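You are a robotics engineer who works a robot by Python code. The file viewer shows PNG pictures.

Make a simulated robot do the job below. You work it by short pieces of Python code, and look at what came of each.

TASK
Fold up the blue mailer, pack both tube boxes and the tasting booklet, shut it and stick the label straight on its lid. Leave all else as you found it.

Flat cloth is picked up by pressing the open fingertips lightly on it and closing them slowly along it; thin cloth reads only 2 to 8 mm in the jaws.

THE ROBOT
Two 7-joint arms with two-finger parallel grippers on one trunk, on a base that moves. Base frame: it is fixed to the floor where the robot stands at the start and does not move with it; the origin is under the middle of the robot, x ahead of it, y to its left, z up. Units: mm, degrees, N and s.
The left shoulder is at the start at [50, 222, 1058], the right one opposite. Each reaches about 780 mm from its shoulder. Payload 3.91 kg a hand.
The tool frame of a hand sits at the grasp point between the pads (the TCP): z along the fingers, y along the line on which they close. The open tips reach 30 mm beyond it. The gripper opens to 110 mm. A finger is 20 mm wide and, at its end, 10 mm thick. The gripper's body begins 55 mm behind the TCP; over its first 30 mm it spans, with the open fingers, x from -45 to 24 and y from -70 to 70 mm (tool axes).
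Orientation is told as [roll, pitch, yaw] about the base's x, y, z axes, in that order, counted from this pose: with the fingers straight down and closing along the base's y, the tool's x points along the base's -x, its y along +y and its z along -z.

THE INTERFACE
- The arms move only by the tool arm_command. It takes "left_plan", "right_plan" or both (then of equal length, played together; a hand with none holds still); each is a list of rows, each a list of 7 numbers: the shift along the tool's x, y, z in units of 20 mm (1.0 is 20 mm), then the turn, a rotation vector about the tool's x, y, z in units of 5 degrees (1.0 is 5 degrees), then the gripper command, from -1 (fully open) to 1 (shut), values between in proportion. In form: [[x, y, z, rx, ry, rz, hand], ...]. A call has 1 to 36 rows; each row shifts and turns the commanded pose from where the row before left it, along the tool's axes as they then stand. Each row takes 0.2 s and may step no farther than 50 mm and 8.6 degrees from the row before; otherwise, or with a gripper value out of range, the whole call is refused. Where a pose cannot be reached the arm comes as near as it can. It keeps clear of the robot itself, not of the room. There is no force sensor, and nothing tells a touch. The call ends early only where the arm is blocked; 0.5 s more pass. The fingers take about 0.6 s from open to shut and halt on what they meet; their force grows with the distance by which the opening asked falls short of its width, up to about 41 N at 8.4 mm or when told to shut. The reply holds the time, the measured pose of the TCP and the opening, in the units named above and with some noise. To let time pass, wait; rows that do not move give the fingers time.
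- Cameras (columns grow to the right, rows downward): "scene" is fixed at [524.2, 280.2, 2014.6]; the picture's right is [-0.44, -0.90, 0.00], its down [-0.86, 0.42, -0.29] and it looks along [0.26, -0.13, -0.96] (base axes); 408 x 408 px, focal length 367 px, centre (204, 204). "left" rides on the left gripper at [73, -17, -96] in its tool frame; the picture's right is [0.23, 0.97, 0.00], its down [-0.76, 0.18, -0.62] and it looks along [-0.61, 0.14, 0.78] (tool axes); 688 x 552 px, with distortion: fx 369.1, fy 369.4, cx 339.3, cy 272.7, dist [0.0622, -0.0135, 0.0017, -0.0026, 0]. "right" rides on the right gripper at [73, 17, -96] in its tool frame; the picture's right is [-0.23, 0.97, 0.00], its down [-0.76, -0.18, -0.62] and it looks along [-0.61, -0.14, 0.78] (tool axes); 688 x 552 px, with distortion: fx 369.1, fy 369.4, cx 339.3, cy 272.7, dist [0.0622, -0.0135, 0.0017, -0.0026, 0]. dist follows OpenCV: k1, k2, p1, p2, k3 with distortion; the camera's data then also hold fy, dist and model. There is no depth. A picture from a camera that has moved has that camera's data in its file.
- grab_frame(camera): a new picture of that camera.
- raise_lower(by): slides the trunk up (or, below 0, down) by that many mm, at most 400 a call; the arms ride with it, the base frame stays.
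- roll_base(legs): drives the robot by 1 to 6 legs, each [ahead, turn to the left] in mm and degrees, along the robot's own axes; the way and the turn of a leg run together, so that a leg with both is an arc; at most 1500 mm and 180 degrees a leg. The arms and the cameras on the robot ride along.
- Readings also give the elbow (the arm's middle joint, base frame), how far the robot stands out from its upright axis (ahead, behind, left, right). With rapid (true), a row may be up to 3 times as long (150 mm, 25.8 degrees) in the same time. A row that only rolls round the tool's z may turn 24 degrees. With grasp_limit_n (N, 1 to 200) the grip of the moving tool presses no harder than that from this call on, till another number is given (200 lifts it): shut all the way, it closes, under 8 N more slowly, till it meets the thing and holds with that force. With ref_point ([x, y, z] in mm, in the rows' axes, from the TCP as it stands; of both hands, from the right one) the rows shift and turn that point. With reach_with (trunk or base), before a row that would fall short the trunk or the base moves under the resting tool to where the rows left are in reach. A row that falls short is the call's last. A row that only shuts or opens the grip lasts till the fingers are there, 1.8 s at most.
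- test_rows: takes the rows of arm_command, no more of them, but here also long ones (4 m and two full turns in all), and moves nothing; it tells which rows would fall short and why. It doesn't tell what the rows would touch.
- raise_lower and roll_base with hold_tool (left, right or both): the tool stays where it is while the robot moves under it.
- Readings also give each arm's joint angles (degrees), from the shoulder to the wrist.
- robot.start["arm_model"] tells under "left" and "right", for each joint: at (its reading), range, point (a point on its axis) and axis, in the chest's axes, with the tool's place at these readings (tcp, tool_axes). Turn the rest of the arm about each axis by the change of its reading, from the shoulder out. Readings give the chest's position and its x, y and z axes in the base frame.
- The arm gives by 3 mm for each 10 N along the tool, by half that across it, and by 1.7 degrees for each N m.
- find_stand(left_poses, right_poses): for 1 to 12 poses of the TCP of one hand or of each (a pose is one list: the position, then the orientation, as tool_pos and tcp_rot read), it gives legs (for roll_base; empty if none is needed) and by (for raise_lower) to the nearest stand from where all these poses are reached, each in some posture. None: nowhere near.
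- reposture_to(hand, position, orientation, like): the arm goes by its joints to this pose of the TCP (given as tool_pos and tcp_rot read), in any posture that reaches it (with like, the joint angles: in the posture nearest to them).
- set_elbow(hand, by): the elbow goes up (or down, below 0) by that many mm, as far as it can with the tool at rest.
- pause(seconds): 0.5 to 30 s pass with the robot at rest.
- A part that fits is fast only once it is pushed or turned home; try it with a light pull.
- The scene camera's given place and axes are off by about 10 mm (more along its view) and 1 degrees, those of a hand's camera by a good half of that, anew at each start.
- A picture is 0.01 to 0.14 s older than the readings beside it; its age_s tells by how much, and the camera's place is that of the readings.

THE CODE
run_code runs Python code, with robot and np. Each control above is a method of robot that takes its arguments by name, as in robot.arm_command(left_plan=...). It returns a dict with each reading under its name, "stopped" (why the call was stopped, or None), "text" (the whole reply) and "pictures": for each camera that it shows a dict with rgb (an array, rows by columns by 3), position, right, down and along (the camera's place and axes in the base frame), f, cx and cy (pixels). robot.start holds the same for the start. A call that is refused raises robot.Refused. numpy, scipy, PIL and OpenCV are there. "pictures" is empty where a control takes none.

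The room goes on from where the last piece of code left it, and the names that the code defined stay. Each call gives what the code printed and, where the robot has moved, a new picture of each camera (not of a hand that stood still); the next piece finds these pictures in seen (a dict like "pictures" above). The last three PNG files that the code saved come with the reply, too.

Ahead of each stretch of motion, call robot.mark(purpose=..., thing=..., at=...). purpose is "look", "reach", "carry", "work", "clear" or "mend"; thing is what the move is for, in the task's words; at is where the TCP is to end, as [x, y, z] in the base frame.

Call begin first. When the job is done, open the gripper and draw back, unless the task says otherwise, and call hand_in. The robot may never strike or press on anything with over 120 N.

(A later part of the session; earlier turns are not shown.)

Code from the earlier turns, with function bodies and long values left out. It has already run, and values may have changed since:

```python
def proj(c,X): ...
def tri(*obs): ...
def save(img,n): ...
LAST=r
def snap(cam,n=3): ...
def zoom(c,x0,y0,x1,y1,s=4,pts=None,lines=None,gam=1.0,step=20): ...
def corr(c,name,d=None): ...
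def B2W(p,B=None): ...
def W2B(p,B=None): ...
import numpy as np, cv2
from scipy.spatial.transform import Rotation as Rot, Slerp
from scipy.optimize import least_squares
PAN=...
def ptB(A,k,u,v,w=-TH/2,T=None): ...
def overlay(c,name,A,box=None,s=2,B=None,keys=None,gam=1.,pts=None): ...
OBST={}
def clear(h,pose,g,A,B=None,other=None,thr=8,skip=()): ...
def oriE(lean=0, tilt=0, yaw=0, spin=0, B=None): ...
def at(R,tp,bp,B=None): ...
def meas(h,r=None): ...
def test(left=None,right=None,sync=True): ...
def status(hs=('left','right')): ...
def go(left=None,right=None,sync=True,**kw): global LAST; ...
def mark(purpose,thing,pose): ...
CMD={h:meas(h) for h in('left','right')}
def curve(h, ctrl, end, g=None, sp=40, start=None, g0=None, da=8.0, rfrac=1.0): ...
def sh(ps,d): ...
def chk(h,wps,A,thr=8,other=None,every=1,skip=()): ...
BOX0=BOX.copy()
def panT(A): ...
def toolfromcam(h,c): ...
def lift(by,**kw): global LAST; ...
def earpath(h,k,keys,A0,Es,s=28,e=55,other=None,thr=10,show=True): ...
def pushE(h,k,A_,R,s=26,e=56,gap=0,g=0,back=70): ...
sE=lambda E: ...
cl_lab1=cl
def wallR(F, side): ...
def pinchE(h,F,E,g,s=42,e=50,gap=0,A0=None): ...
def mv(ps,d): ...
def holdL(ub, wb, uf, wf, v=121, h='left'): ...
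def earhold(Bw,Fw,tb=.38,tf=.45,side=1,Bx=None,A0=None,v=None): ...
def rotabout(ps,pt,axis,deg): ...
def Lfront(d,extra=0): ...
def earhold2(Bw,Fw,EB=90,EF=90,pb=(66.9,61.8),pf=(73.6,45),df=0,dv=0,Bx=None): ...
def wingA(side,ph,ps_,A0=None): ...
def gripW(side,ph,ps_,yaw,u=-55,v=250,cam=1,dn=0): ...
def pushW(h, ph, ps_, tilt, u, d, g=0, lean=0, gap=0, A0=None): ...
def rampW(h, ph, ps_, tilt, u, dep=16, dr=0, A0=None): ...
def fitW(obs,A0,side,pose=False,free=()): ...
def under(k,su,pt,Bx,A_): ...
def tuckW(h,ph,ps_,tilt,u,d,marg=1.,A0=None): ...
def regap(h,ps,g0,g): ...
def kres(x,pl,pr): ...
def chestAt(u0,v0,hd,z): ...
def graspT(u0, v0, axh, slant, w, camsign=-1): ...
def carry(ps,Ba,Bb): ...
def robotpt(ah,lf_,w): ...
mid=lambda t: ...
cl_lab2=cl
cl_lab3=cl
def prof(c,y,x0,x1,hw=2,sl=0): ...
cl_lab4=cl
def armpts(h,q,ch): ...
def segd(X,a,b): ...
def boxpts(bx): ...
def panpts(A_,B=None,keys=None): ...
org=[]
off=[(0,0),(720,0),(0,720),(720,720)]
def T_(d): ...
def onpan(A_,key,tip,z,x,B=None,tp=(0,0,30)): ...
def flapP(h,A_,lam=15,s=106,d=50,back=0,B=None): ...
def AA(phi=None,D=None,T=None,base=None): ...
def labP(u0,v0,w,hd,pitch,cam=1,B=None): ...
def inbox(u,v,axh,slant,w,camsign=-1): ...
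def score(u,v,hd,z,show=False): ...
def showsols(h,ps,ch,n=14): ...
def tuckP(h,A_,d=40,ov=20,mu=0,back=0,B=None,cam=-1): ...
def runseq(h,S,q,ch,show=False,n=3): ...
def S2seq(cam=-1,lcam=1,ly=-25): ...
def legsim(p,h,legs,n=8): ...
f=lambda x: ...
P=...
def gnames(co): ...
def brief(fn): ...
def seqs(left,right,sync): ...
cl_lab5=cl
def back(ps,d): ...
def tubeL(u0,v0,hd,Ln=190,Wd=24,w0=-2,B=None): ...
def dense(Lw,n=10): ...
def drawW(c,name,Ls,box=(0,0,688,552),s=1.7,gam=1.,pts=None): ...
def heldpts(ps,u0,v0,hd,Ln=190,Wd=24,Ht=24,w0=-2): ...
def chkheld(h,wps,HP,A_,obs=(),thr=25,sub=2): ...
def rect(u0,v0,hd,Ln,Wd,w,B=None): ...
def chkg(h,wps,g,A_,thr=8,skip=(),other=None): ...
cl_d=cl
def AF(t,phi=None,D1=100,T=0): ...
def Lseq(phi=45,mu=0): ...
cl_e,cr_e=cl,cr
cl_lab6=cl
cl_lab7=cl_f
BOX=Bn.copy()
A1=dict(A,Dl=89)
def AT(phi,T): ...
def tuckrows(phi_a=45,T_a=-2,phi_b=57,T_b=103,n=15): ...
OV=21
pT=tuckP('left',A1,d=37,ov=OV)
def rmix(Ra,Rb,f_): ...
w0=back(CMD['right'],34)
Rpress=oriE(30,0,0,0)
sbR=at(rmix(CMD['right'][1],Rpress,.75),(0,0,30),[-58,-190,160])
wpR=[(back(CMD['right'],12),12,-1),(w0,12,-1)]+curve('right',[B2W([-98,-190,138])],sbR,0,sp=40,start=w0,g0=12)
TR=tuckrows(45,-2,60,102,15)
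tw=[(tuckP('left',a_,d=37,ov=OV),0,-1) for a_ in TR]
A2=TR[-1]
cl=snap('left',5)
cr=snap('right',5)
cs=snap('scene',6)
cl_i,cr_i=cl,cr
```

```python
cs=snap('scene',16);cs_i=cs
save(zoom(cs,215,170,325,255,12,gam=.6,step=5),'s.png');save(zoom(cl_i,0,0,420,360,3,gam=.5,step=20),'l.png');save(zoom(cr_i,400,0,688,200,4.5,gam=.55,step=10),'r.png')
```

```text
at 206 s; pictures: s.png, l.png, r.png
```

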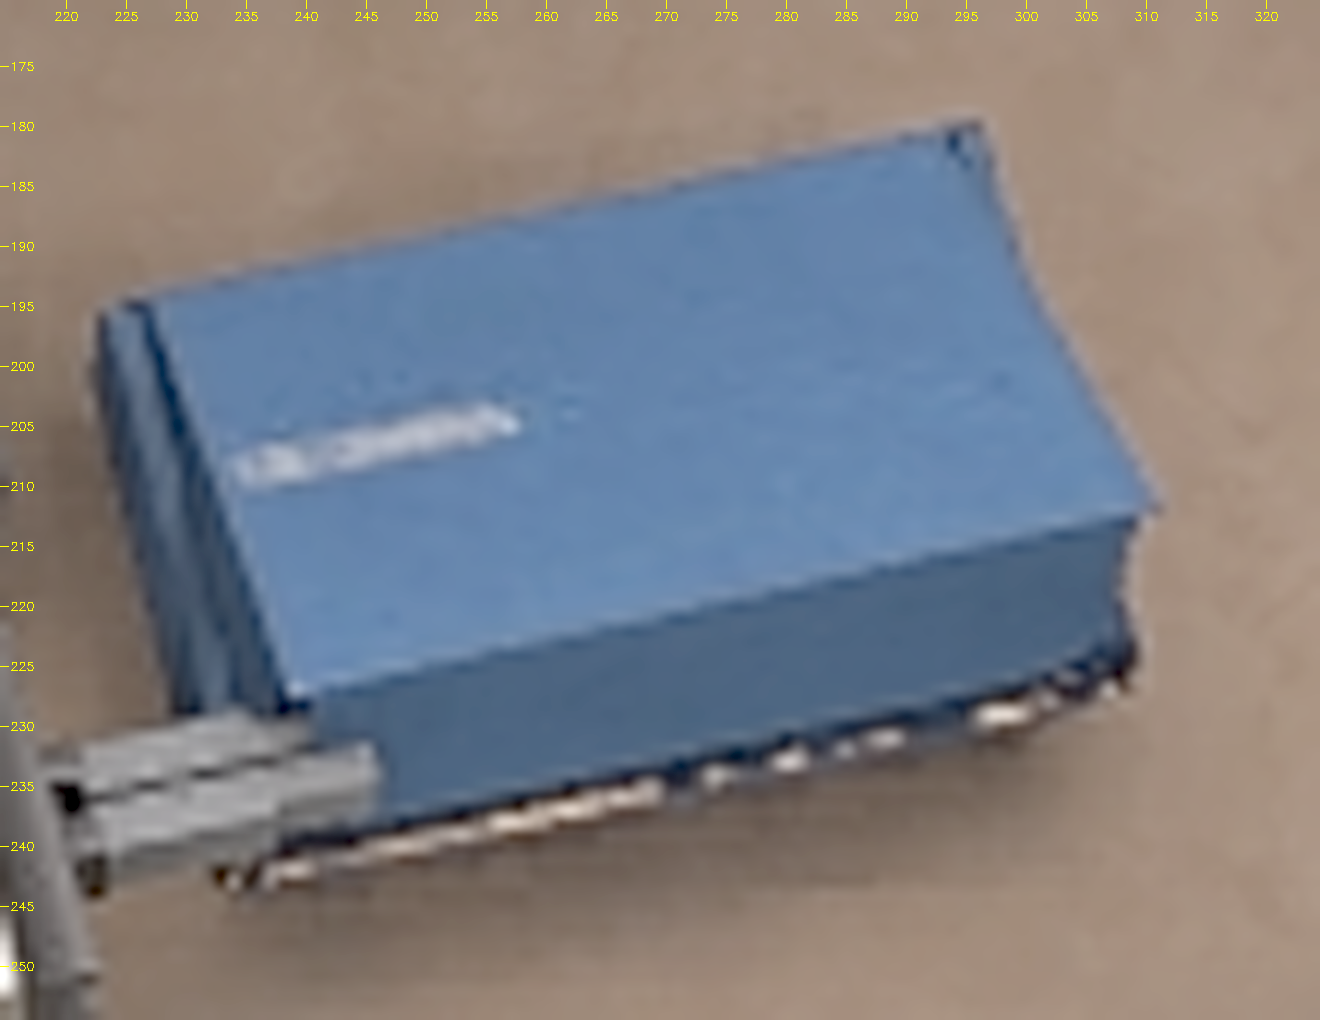

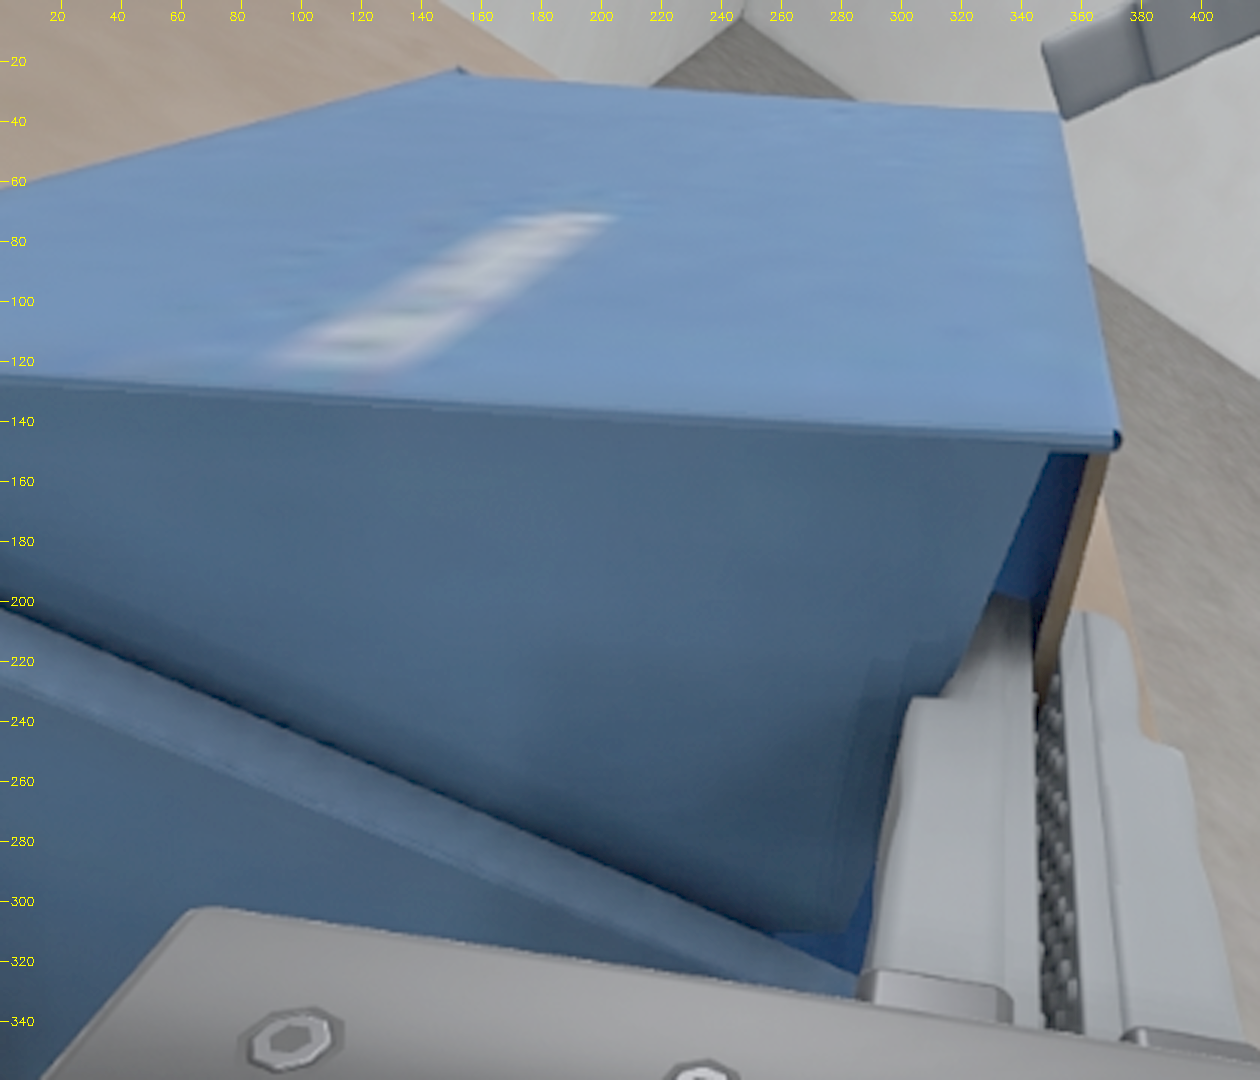

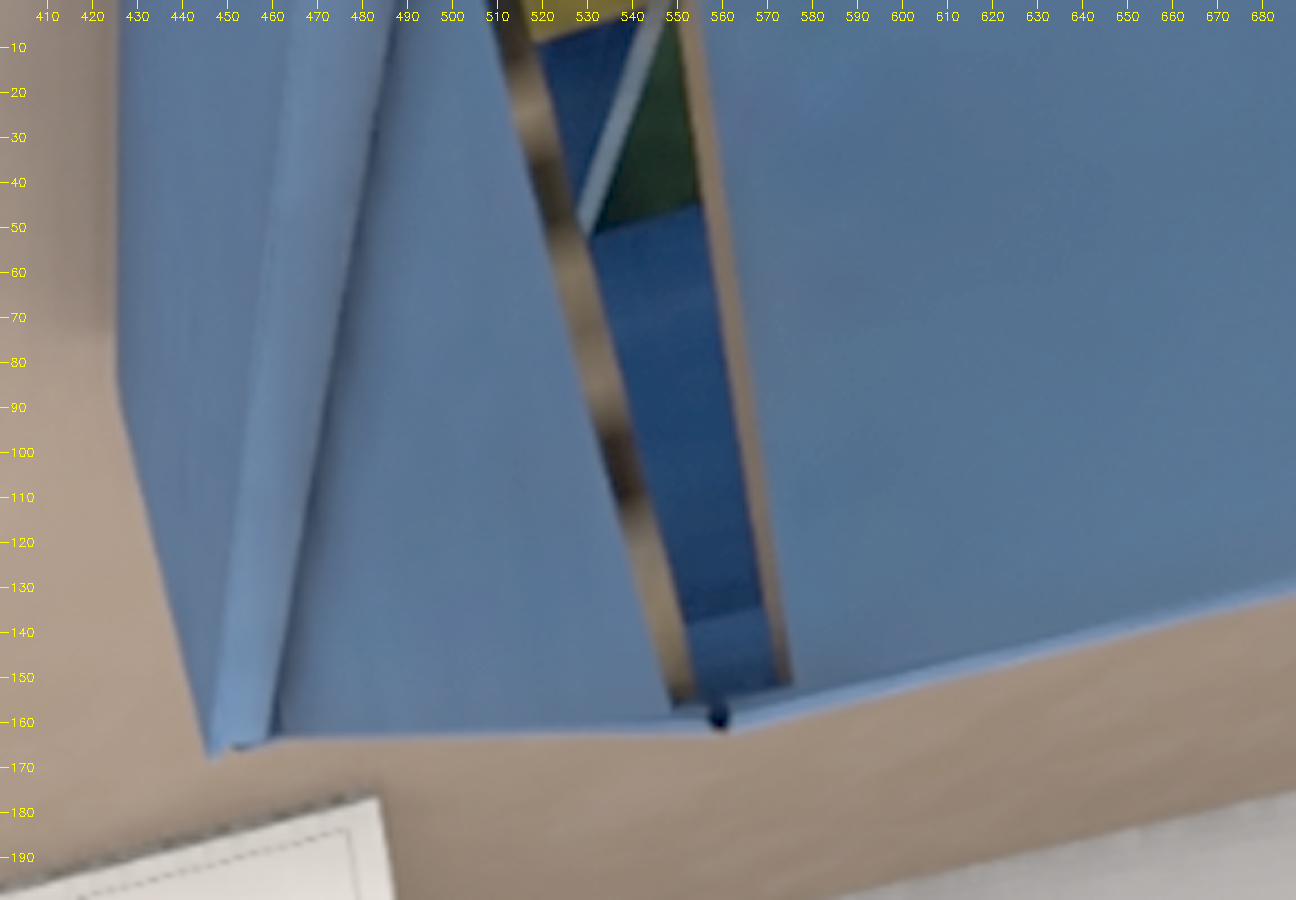

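```python
def tiltW(pB,B_,pitch):
    Q=Rot.from_rotvec([0,-np.radians(pitch),0]).as_matrix();o_=np.array([-80,0,-2.]);return B2W(o_+(np.array(pB)-o_)@Q.T,B_)
def fitT(obs,A0,free,B0=None,show=True):
    B0=(BOX if B0 is None else B0).copy();cams={id(o[1]):corr(o[1],o[0]) for o in obs}
    x0=np.r_[0,0,0,0,0,0,[A0[k] for k in free]].astype(float)
    def un(x):
        B_=B0.copy();B_[[0,1,3]]+=x[:3];return B_,dict(A0,**dict(zip(free,x[6:])))
    def res(x):
        B_,A_=un(x);T=panT(A_);r=[]
        for o in obs:
            d_=proj(cams[id(o[1])],tiltW(ptB(A_,o[2],o[3],o[4],o[6] if len(o)>6 else -1,T),B_,x[3]))[0]-np.array(o[5])
            if o[0]=='scene': d_=(d_+x[4:6])*3
            r+=list(d_)
        return np.r_[r,x[:4]*.02,x[4:6]*2,(x[6:]-x0[6:])*.02]
    s=least_squares(res,x0,loss='soft_l1',f_scale=2);B_,A_=un(s.x)
    if show: print('shift',W2B(B_[:3],B0).round(1),'dhead',round(s.x[2],2),'pitch',round(s.x[3],2),'scene off',s.x[4:6].round(1),{k:round(float(A_[k]),1) for k in free},'res',np.abs(s.fun[:2*len(obs)].reshape(-1,2)).max(1).round(1))
    return B_,A_,s.x[3]
ob=[('right',cr_i,*o) for o in [('B',157.7,-122.6,(452,165)),('Or',80.4,-204.7,(446.5,167),-2),('Or',80.4,-125.3,(425.7,87),-2),('lid',313,-114.5,(559.3,159.5)),('Dr',305,-116,(551,155.5))]]
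ob+=[('left',cl_i,*o) for o in [('lid',313,114.5,(372,145.5)),('lid',313,-114.5,(352.5,38),-2),('B',157.7,-122.6,(153,23)),('Dl',281.5,184,(281,310),-2)]]
ob+=[('scene',cs_i,*o) for o in [('lid',313,114.5,(238.5,227.8)),('lid',313,-114.5,(311,211.7)),('B',157.7,122.6,(225.3,194.8)),('B',157.7,-122.6,(295.5,180)),('F',-157.7,122.6,(234,243.3)),('F',-157.7,-122.6,(308,226.8)),('F',-157.7,10,(269.5,235.4)),('T',385,0,(271,232.9),-2)]]
Bt,At,pt_=fitT(ob,A2,['B','lid','T','F','Dl'])
for k in(('lid',159.5,0),('lid',313,0),('T',385,0,-2.2),('F',-157.7,50,0),('Sl',-76.5,208,-2.2)): print(k,W2B(tiltW(ptB(At,*k),Bt,pt_)).round(1),W2B(B2W(ptB(A2,*k))).round(1))
```

```text
shift [ 5.5 -4.   0. ] dhead -0.44 pitch 2.02 scene off [-1.3 -0.3] {'B': 92.9, 'lid': 56.2, 'T': 99.3, 'F': 82.8, 'Dl': 90.5} res [0.5 4.3 1.6 2.9 1.5 0.8 2.  1.3 1.2 0.2 1.4 3.4 3.  6.1 1.7 0.2 6.1]
('lid', 159.5, 0) [77.6 -4.5 85.7] [77.4  0.  80.4]
('lid', 313, 0) [-56.9  -3.5 159.7] [-55.5  -0.  157.2]
('T', 385, 0, -2.2) [-82.8  -3.3  91.9] [-79.6  -0.   88.8]
('F', -157.7, 50, 0) [-85.3  46.7  77.3] [-85.3  50.   78. ]
('Sl', -76.5, 208, -2.2) [-73.  118.7  80.7] [-76.5 122.   80.6]
at 206 s; pictures: none, as the robot has not moved
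```

```python
def tk(phi,T,du): return sh(tuckP('left',AT(phi,T),d=37,ov=OV),(du,0,0))
go(left=[(tk(62.5,102.5,3),0,-1),(tk(65,102.5,4),0,-1),(tk(67,102,4),0,-1)])
A2=AT(67,101)
cl=snap('left',5);cr=snap('right',5);cs=snap('scene',16)
save(zoom(cs,215,170,325,255,12,gam=.6,step=5),'s.png');save(overlay(cl,'left',A2,(0,0,460,360),2.8,gam=.5),'l.png');save(overlay(cr,'right',A2,(400,0,688,200),4.5,gam=.55),'r.png')
```

```text
left joints allow a turn about the tool's z of: [220.0, -140.0]
t 207.1 rows 3
left tcpB [-68.8 122.3 104.9] meas-cmd [-1.1  2.3  1.2] rot [-0.   0.5 -0.4] g 2.0 q [66.3, 34.6, -117.0, 80.1, -146.8, -49.2, 39.9]
at 207 s; pictures: scene, left, s.png, l.png, r.png
```

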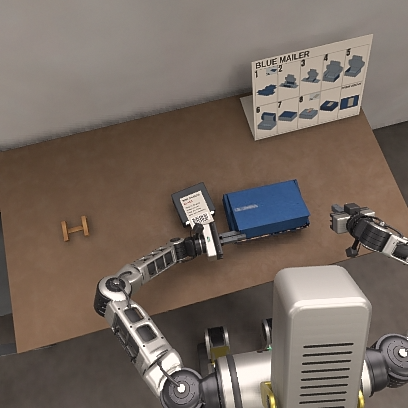

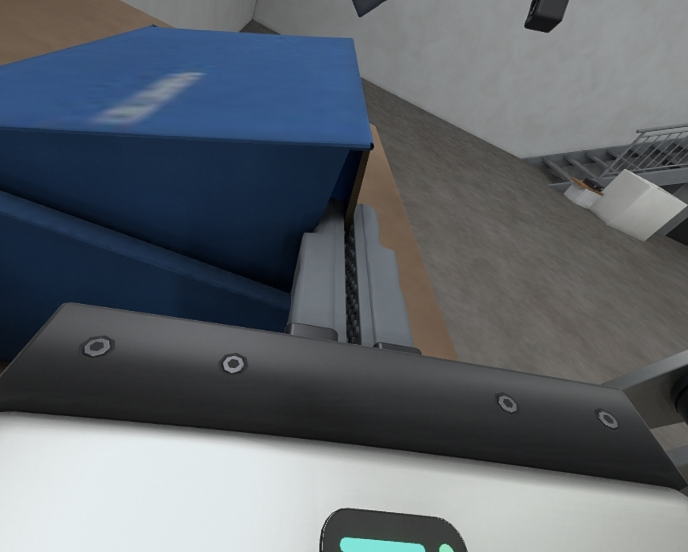

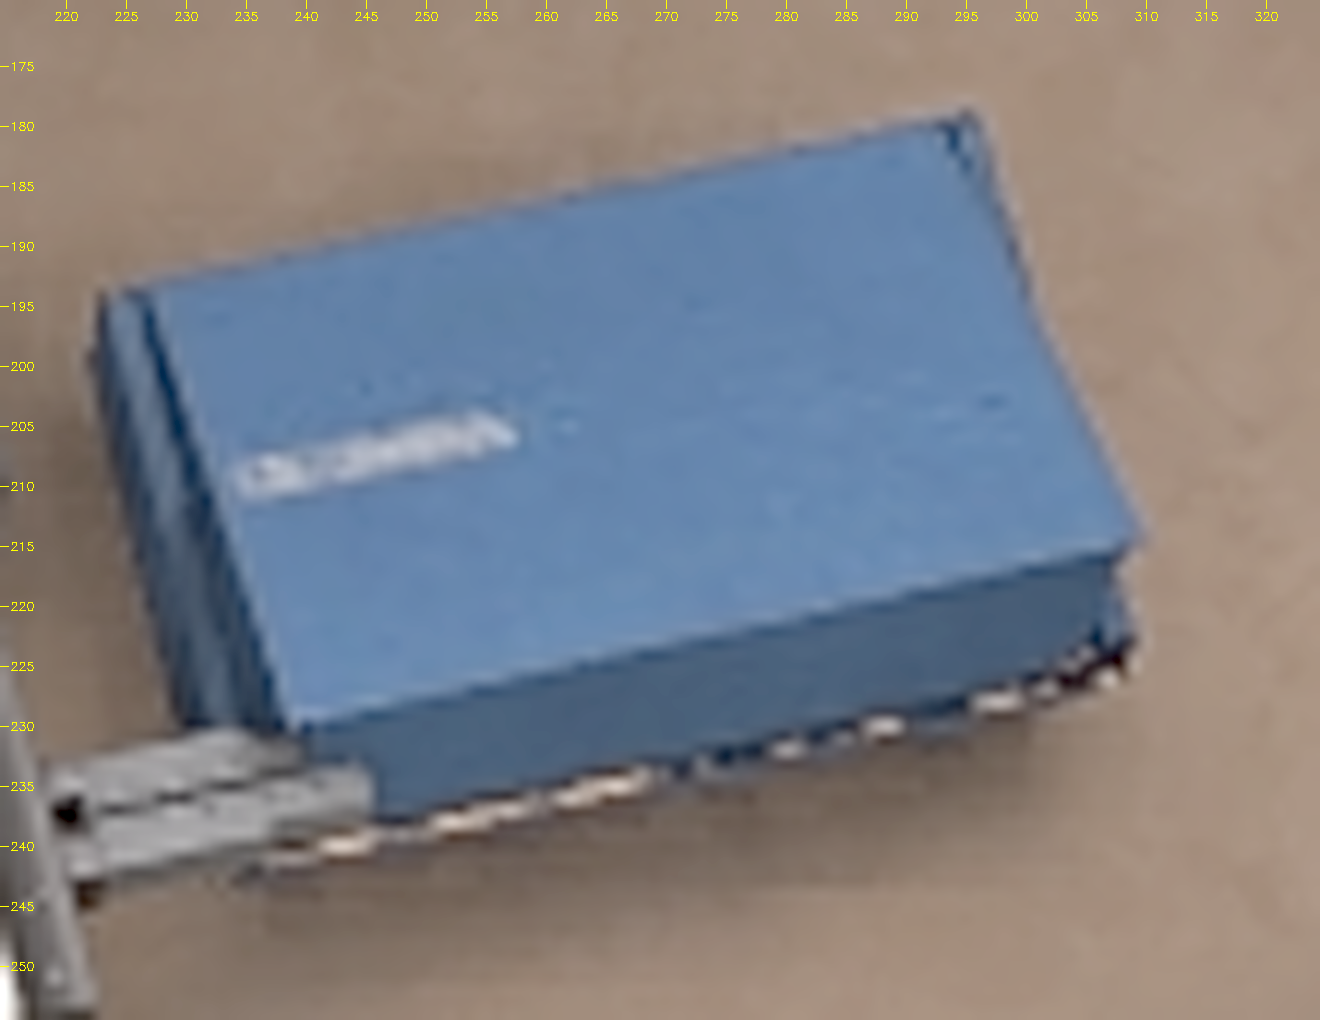

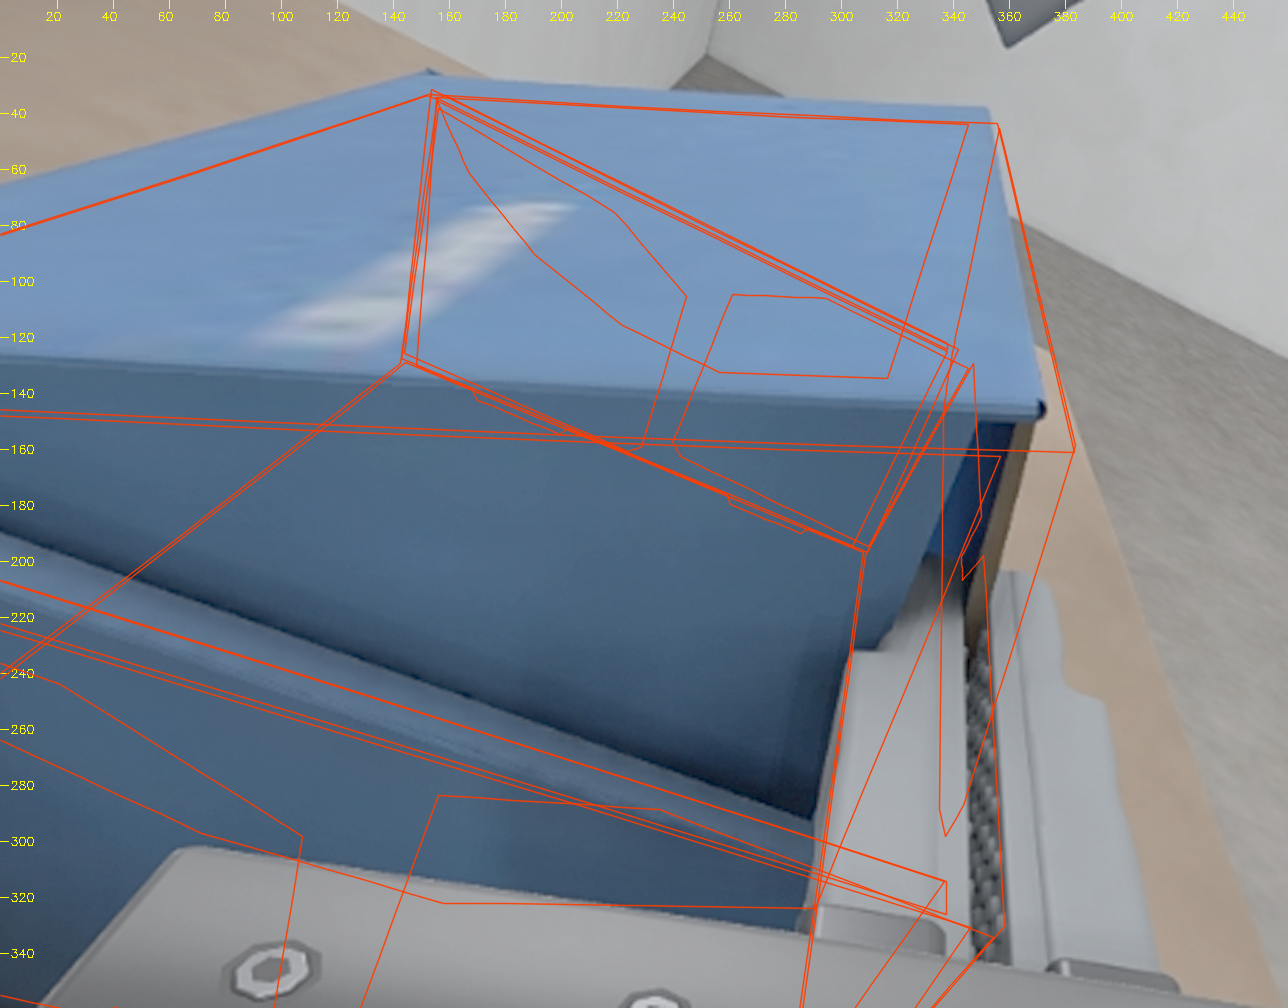

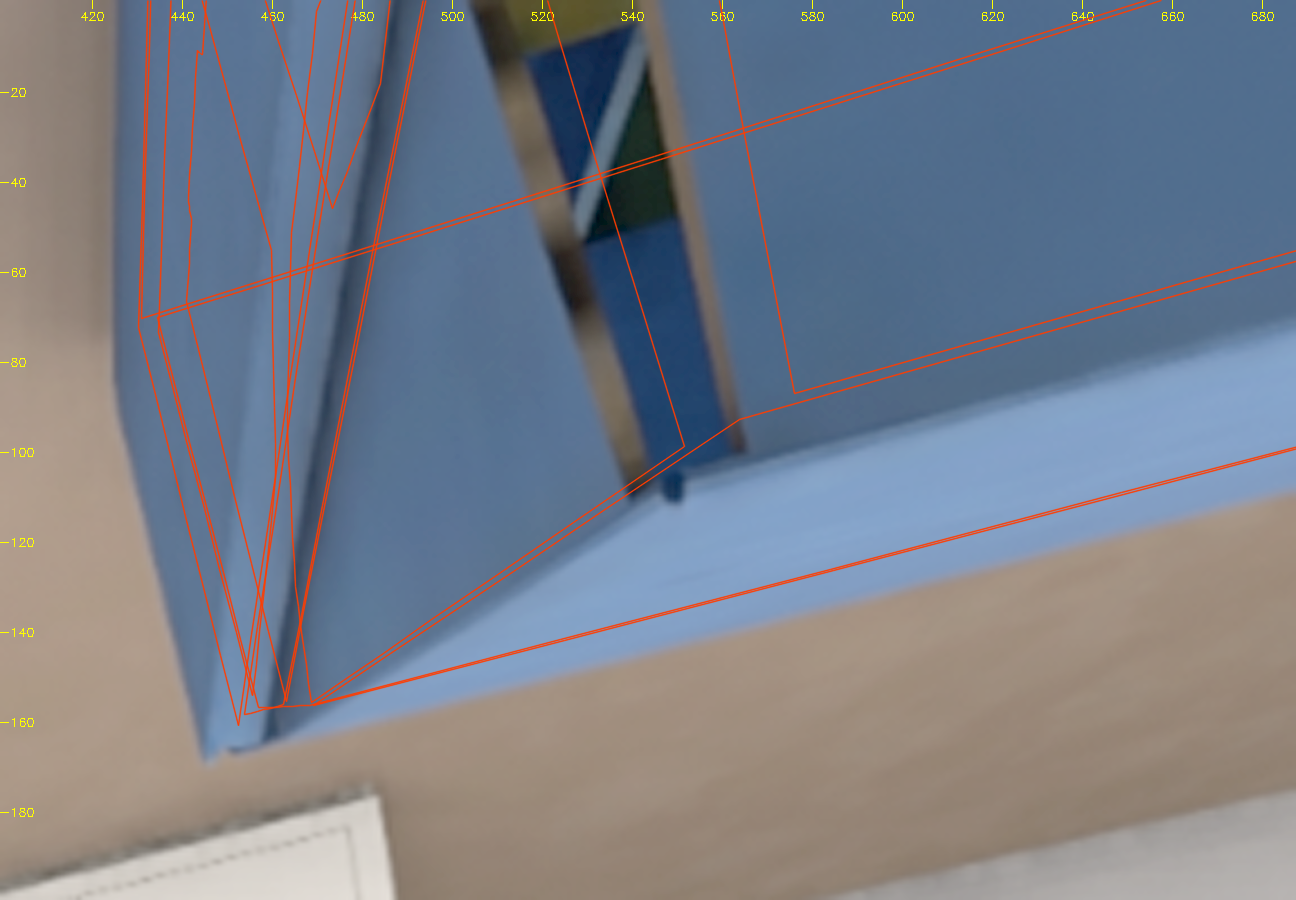

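```python
BOXa=BOX.copy()
Bt2=BOX.copy();Bt2[:3]=B2W([5,-3,0])
lw=[(tk(68.8,100.5,4),0,-1),(tk(70.5,98.5,4),0,-1)]
print([W2B(w[0][0]).round(1) for w in lw])
Rpress=oriE(15,0,0,0)
# lid top surface (box frame) after the left hand's rows: hinge about (81,86), crease from the hand
pL_=lw[-1][0];cre=W2B(pL_[0]+pL_[1]@np.array([37,0,0.]))+[-1,0,1.2];hin=np.array([81,0,86.]);print('crease',cre.round(1),np.hypot(*(cre-hin)[[0,2]]))
e_=(cre-hin)*[1,0,1];e_/=np.linalg.norm(e_);n_=np.array([e_[2],0,-e_[0]])
cp_=hin+e_*128+n_*1.2+[0,-25,0];print('contact',cp_.round(1),n_.round(2))
def tipAt(pt,R=None):
    R=Rpress if R is None else R
    return at(R,(9.4,0,30),pt)
hov=tipAt(cp_+[0,0,9])
wpR=curve('right',[B2W([-55,-150,215]),B2W([-50,-50,205])],hov,0,sp=42)
Atest=AT(70.5,98.5);chk('right',wpR,Atest,thr=16,other=(pL_,2));test(right=wpR+[(tipAt([-50,-25,80]),0,-3)])
```

```text
[array([-69.3, 120. ,  99.2]), array([-71.1, 120. ,  95. ])]
crease [-65.  120.  132.5] 153.24241835595979
contact [-40.6 -25.  126. ] [0.3  0.   0.95]
  right 4 {'f+:lid': 10.7, 'f-:lid': 10.7}
8 rows: every row is in reach
at 207 s; pictures: scene
```

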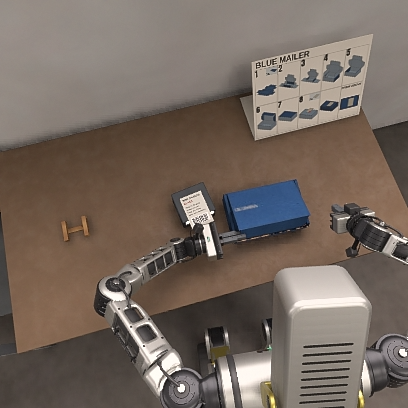

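```python
tch=tipAt(cp_+[0,0,1.0])
mark('reach','lid of the blue mailer',tch)
go(left=lw,right=wpR+[(tch,0,-1)],sync=False)
A2=AT(72,97)
cl=snap('left',5);cr=snap('right',5);cs=snap('scene',12)
save(zoom(cs,215,170,325,255,10,gam=.6,step=5),'s.png');save(zoom(cl,0,0,460,360,2.8,gam=.5),'l.png');save(zoom(cr,0,0,688,360,2,gam=.55),'r.png')
```

```text
left joints allow a turn about the tool's z of: [220.0, -140.0]
right joints allow a turn about the tool's z of: [140.0, -240.0]
t 208.7 rows 6
left tcpB [-71.2 122.7  95.9] meas-cmd [-0.2  2.7  0.9] rot [-0.   0.3 -0.1] g 2.0 q [65.3, 34.4, -116.9, 79.7, -146.7, -49.5, 38.9]
right tcpB [-38.3 -24.  158.3] meas-cmd [ 1.   1.  -0.1] rot [-0.2 -0.1  0.1] g 0.0 q [76.8, 37.6, -86.6, 106.2, 65.0, -82.0, 65.0]
at 209 s; pictures: scene, right, left, s.png, l.png, r.png
```

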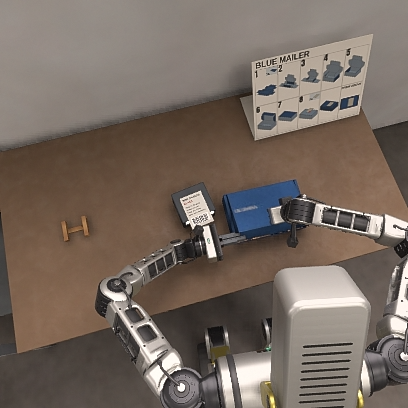

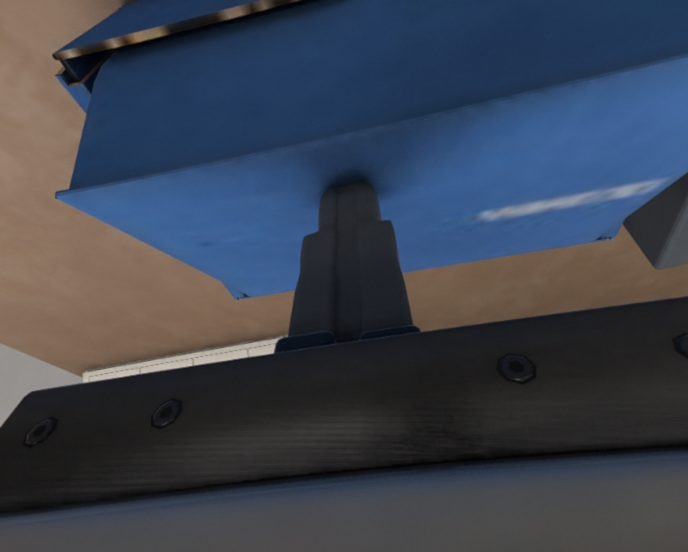

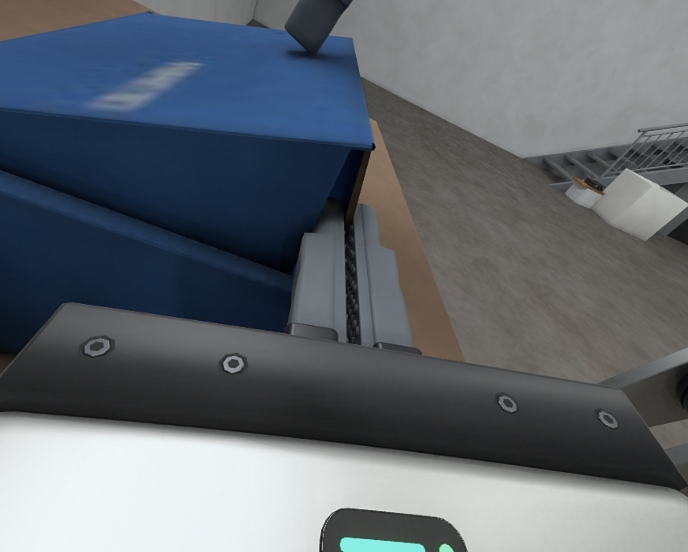

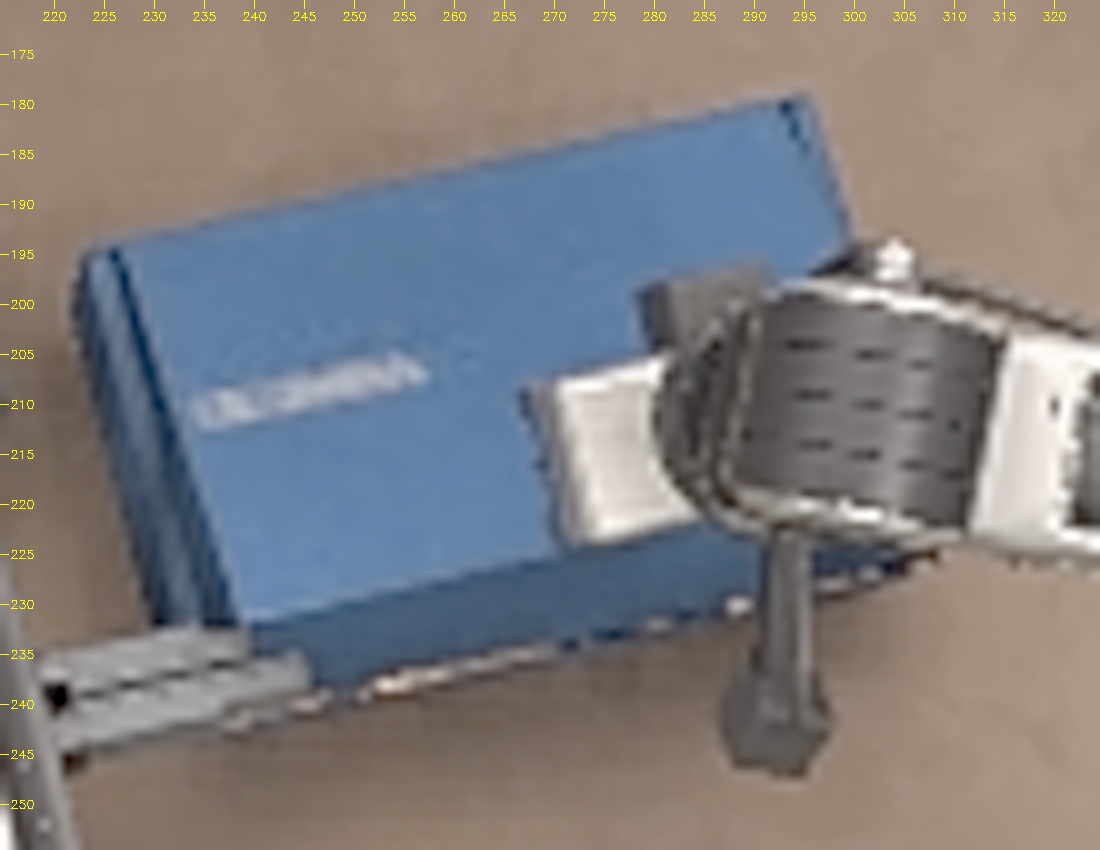

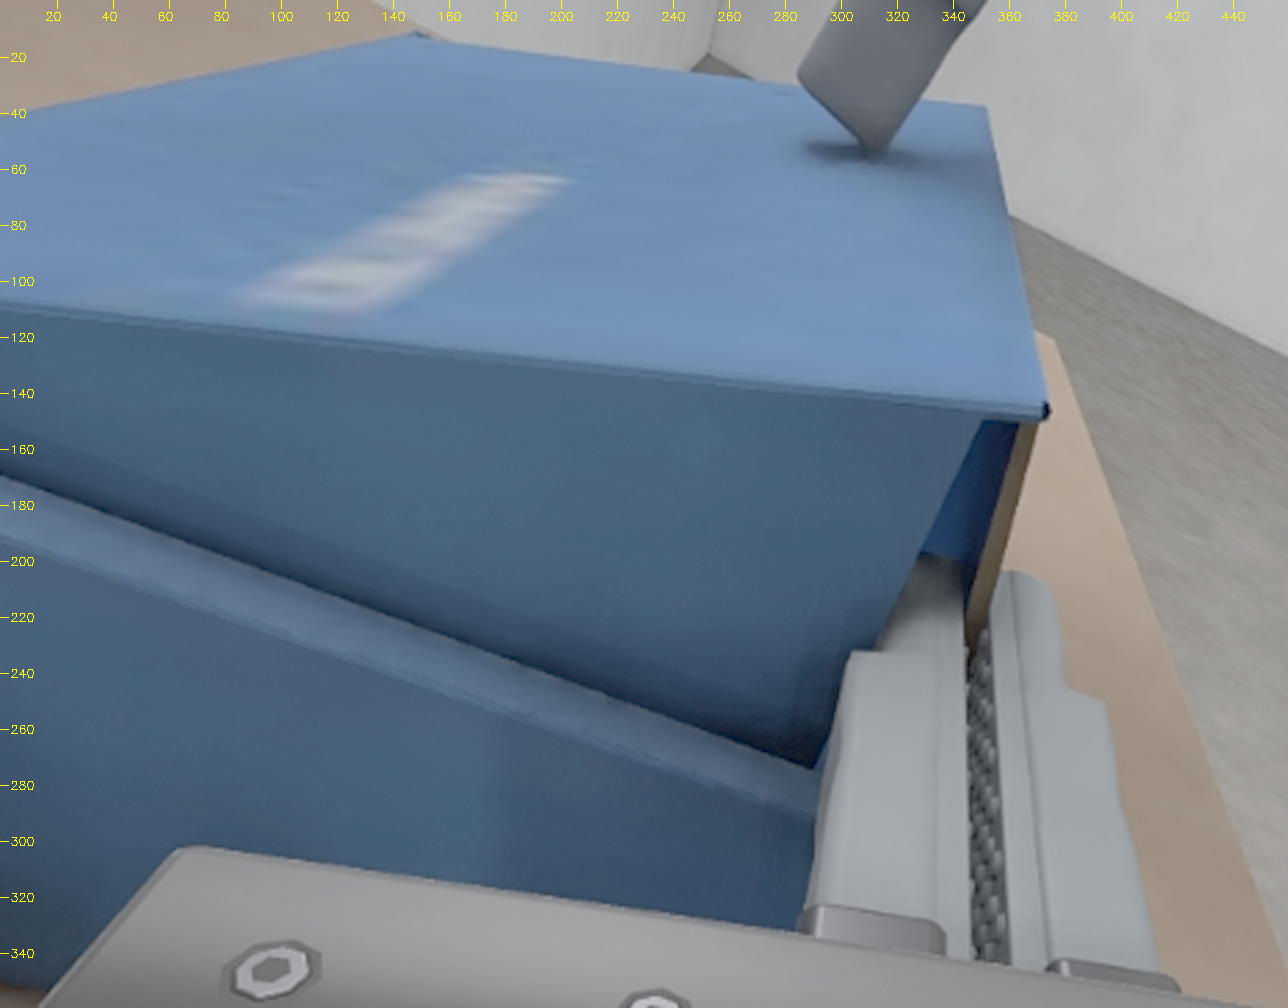

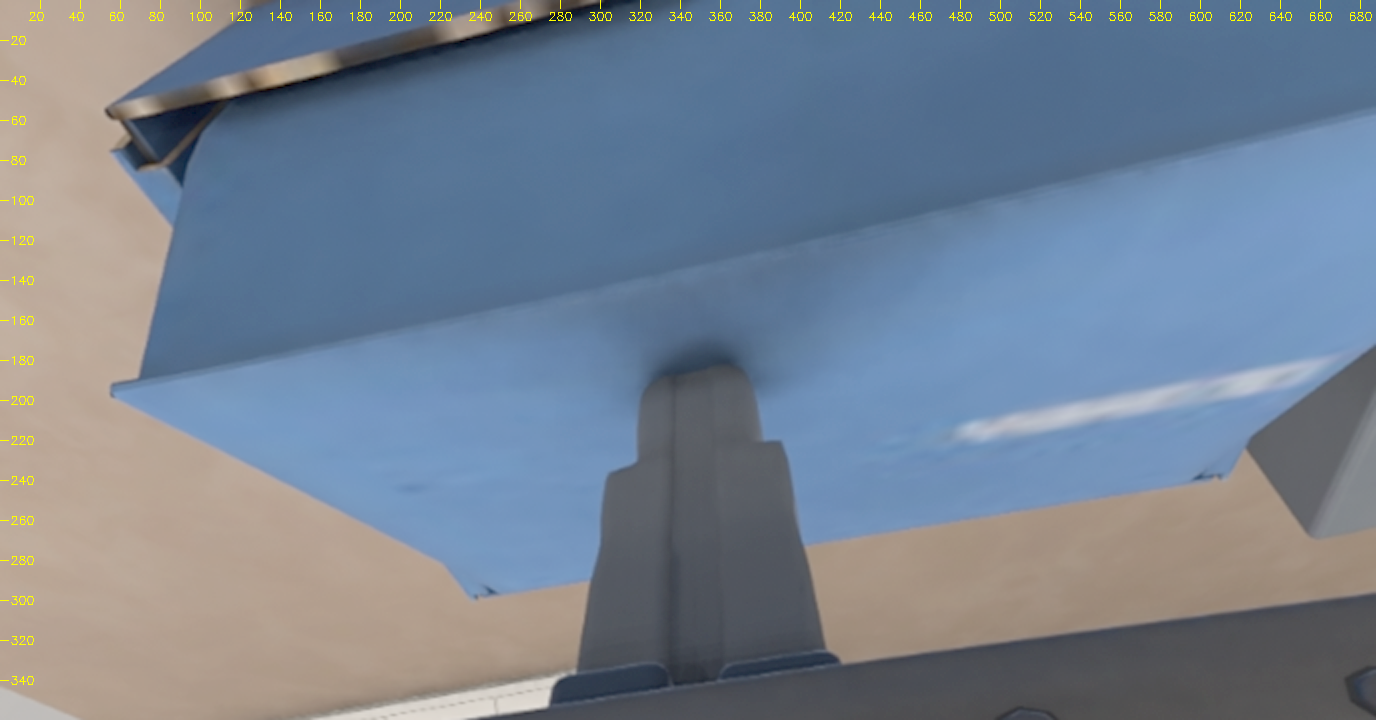

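```python
def corners_white(c,guess,win=7):
    g=cv2.cvtColor(c['rgb'],cv2.COLOR_RGB2GRAY).astype(np.float32)
    p=np.array(guess,np.float32).reshape(-1,1,2).copy()
    cv2.cornerSubPix(g,p,(3,3),(-1,-1),(3,30,.01));return p.reshape(-1,2)
obsL={'nr':[(cl_lab6,(476,98.7)),(cl_lab7,(471,171.5)),(cl_d,(266.8,46)),(cl_e,(225.5,23.7)),(cl_lab5,(16.5,218.5))],
      'nl':[(cl_lab6,(593,128)),(cl_lab7,(594.5,215.5))],
      'fl':[(cl_lab6,(489.5,241.5)),(cl_lab7,(496,218.5))],
      'fr':[(cl_lab6,(406,224)),(cl_lab7,(415,189.3)),(cl_d,(426,59)),(cl_e,(440.3,41.7))]}
for k in('nr','nl','fl'):
    for i,(x_,y_) in P[k].items(): obsL[k].append(((cl_lab1,cl_lab2,cl_lab3,cl_lab4)[i],(org[i][0]+(x_-off[i][0]+.5)/3-.5,org[i][1]+(y_-off[i][1]+.5)/3-.5)))
LC={}
for k,ob in obsL.items():
    X_,e_=tri(*[(corr(c_,'left'),*p_) for c_,p_ in ob]);LC[k]=X_;print(k,W2B(X_,BOX0).round(1),W2B(X_).round(1),np.round(e_,1))
print([round(np.linalg.norm(LC[a_]-LC[b_]),1) for a_,b_ in(('nr','nl'),('nl','fl'),('fl','fr'),('fr','nr'))])
uu,vv=np.meshgrid(np.linspace(0,1,30),np.linspace(0,1,22))
OBST['label']=(LC['nr']+uu.reshape(-1,1)*(LC['fr']-LC['nr'])+vv.reshape(-1,1)*(LC['nl']-LC['nr']))
dcs=[W2B(x_,BOX0)[:2] for x_ in [B2W([158,376,0],BOX0),B2W([259.5,388,0],BOX0),B2W([272,272,0],BOX0),B2W([170.5,260,0],BOX0)]]
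Ap=AT(72,96)
for d_ in(0,10,20,30,40): print(d_,clear('left',back(meas('left'),d_),7,Ap,thr=25,skip=tuple(PAN)))
save(np.vstack([zoom(cs,165,175,260,265,10,gam=.7,step=5)]),'s.png')
```

```text
Traceback (most recent call last):
  File "code201", line 10, in <module>
    for i,(x_,y_) in P[k].items(): obsL[k].append(((cl_lab1,cl_lab2,cl_lab3,cl_lab4)[i],(org[i][0]+(x_-off[i][0]+.5)/3-.5,org[i][1]+(y_-off[i][1]+.5)/3-.5)))
                     ~^^^
TypeError: list indices must be integers or slices, not str
at 209 s; pictures: none, as the robot has not moved
```

```python
PK={'nr':{0:(318,256),1:(985,173),2:(306,924),3:(1002,923)},'nl':{0:(501,385),1:(1398,146),2:(637,847),3:(1305,877)},'fl':{0:(343,467),2:(452,1217),3:(1162,1217)}}
for k in('nr','nl','fl'):
    for i,(x_,y_) in PK[k].items(): obsL[k].append(((cl_lab1,cl_lab2,cl_lab3,cl_lab4)[i],(org[i][0]+(x_-off[i][0]+.5)/3-.5,org[i][1]+(y_-off[i][1]+.5)/3-.5)))
LC={}
for k,ob in obsL.items():
    X_,e_=tri(*[(corr(c_,'left'),*p_) for c_,p_ in ob]);LC[k]=X_;print(k,W2B(X_,BOX0).round(1),W2B(X_).round(1),np.round(e_,1))
print([round(np.linalg.norm(LC[a_]-LC[b_]),1) for a_,b_ in(('nr','nl'),('nl','fl'),('fl','fr'),('fr','nr'))])
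uu,vv=np.meshgrid(np.linspace(0,1,30),np.linspace(0,1,22))
OBST['label']=(LC['nr']+uu.reshape(-1,1)*(LC['fr']-LC['nr'])+vv.reshape(-1,1)*(LC['nl']-LC['nr']))
Ap=AT(72,96)
for d_ in(0,10,20,30,40): print(d_,clear('left',back(meas('left'),d_),7,Ap,thr=25,skip=tuple(PAN)))
save(drawW(cs,'scene',[[LC[k] for k in('nr','nl','fl','fr','nr')]],box=(165,175,260,265),s=10,gam=.7),'s.png')
```

```text
nr [138.5 280.5  72.7] [  5.8 174.4  72.7] [1.6 1.1 1.  0.6 2.  2.4 0.1 1.5 1.5]
nl [128.8 354.3  73.1] [ -7.2 247.7  73.1] [2.1 0.5 1.  0.3 1.5 1.8]
fl [239.  368.1  74.5] [102.3 266.3  74.5] [2.1 1.4 1.8 2.  1.9]
fr [250.7 295.1  74.5] [117.2 194.   74.5] [0.3 1.3 1.2 0.2]
[np.float64(74.4), np.float64(111.0), np.float64(73.9), np.float64(113.1)]
0 {'body:label': 7.0, 'wrist:label': 22.0}
10 {'body:label': 7.0, 'wrist:label': 24.2}
20 {'body:label': 7.0}
30 {'body:label': 7.0}
40 {'body:label': 7.0}
at 209 s; pictures: s.png
```

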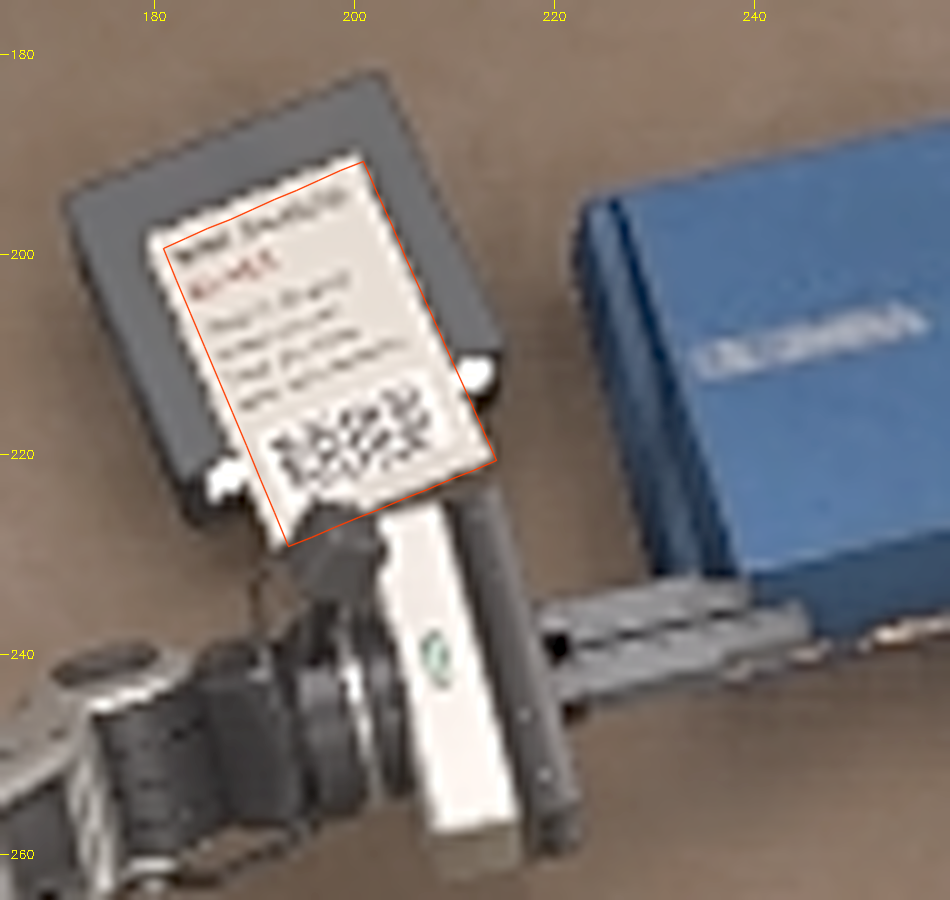

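```python
p_=sh(CMD['left'],(-1,0,.5))
endL=sh(back(p_,48),(-10,0,8))
mark('clear','tuck flap of the blue mailer',endL)
go(left=[(p_,7.5,-1)],grasp_limit_n=200)
cl=snap('left',4);save(zoom(cl,200,100,460,360,4,gam=.5),'l.png')
```

```text
left joints allow a turn about the tool's z of: [220.0, -140.0]
t 209.4 rows 1
left tcpB [-71.3 122.8  96.4] meas-cmd [0.7 2.8 0.9] rot [-0.1 -0.1 -0.2] g 8.2 q [65.2, 34.5, -116.8, 79.8, -146.8, -49.5, 38.5]
at 209 s; pictures: scene, left, l.png
```

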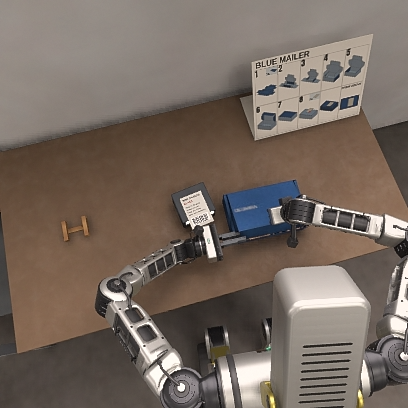

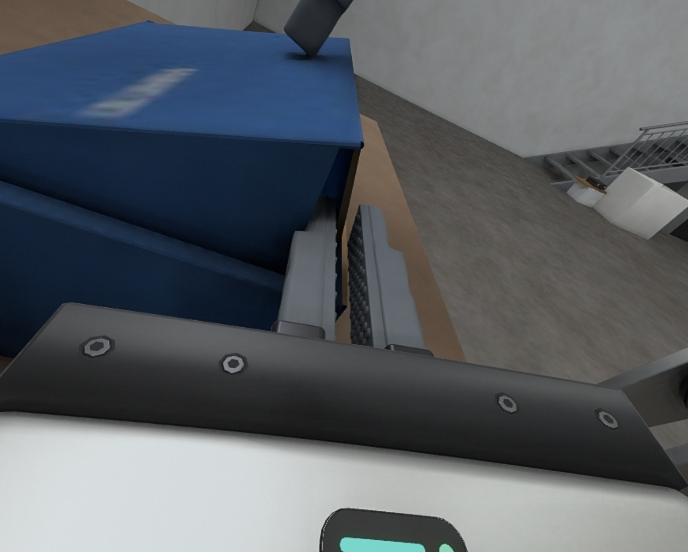

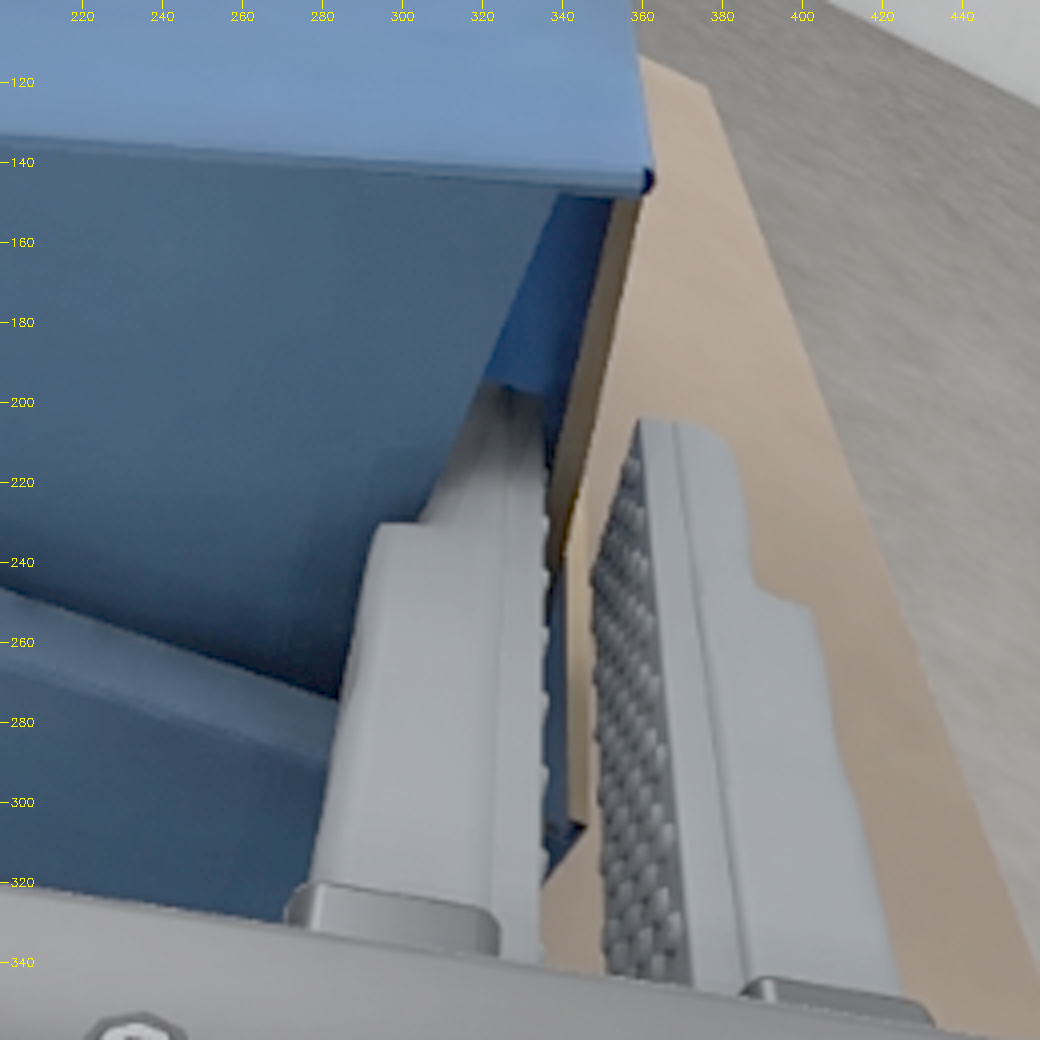

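```python
cr0=snap('right',3)
p_=sh(CMD['left'],(.8,0,0))
go(left=[(back(p_,10),None,-1),(back(p_,26),None,-1),(endL,None,-1)])
cl=snap('left',4);cr=snap('right',4);cs=snap('scene',8);cl_j,cr_j=cl,cr
save(zoom(cl,0,0,460,360,2.8,gam=.5),'l.png');save(np.vstack([zoom(cr0,0,0,688,320,1.8,gam=.55),zoom(cr,0,0,688,320,1.8,gam=.55)]),'r.png')
```

```text
left joints allow a turn about the tool's z of: [220.0, -140.0]
t 210.5 rows 3
left tcpB [-82.9 169.8 104.9] meas-cmd [-0.8  1.8  1.4] rot [-0.1 -0.1 -0.3] g 8.1 q [67.3, 42.3, -119.2, 84.6, -149.1, -52.6, 38.8]
at 210 s; pictures: scene, left, l.png, r.png
```

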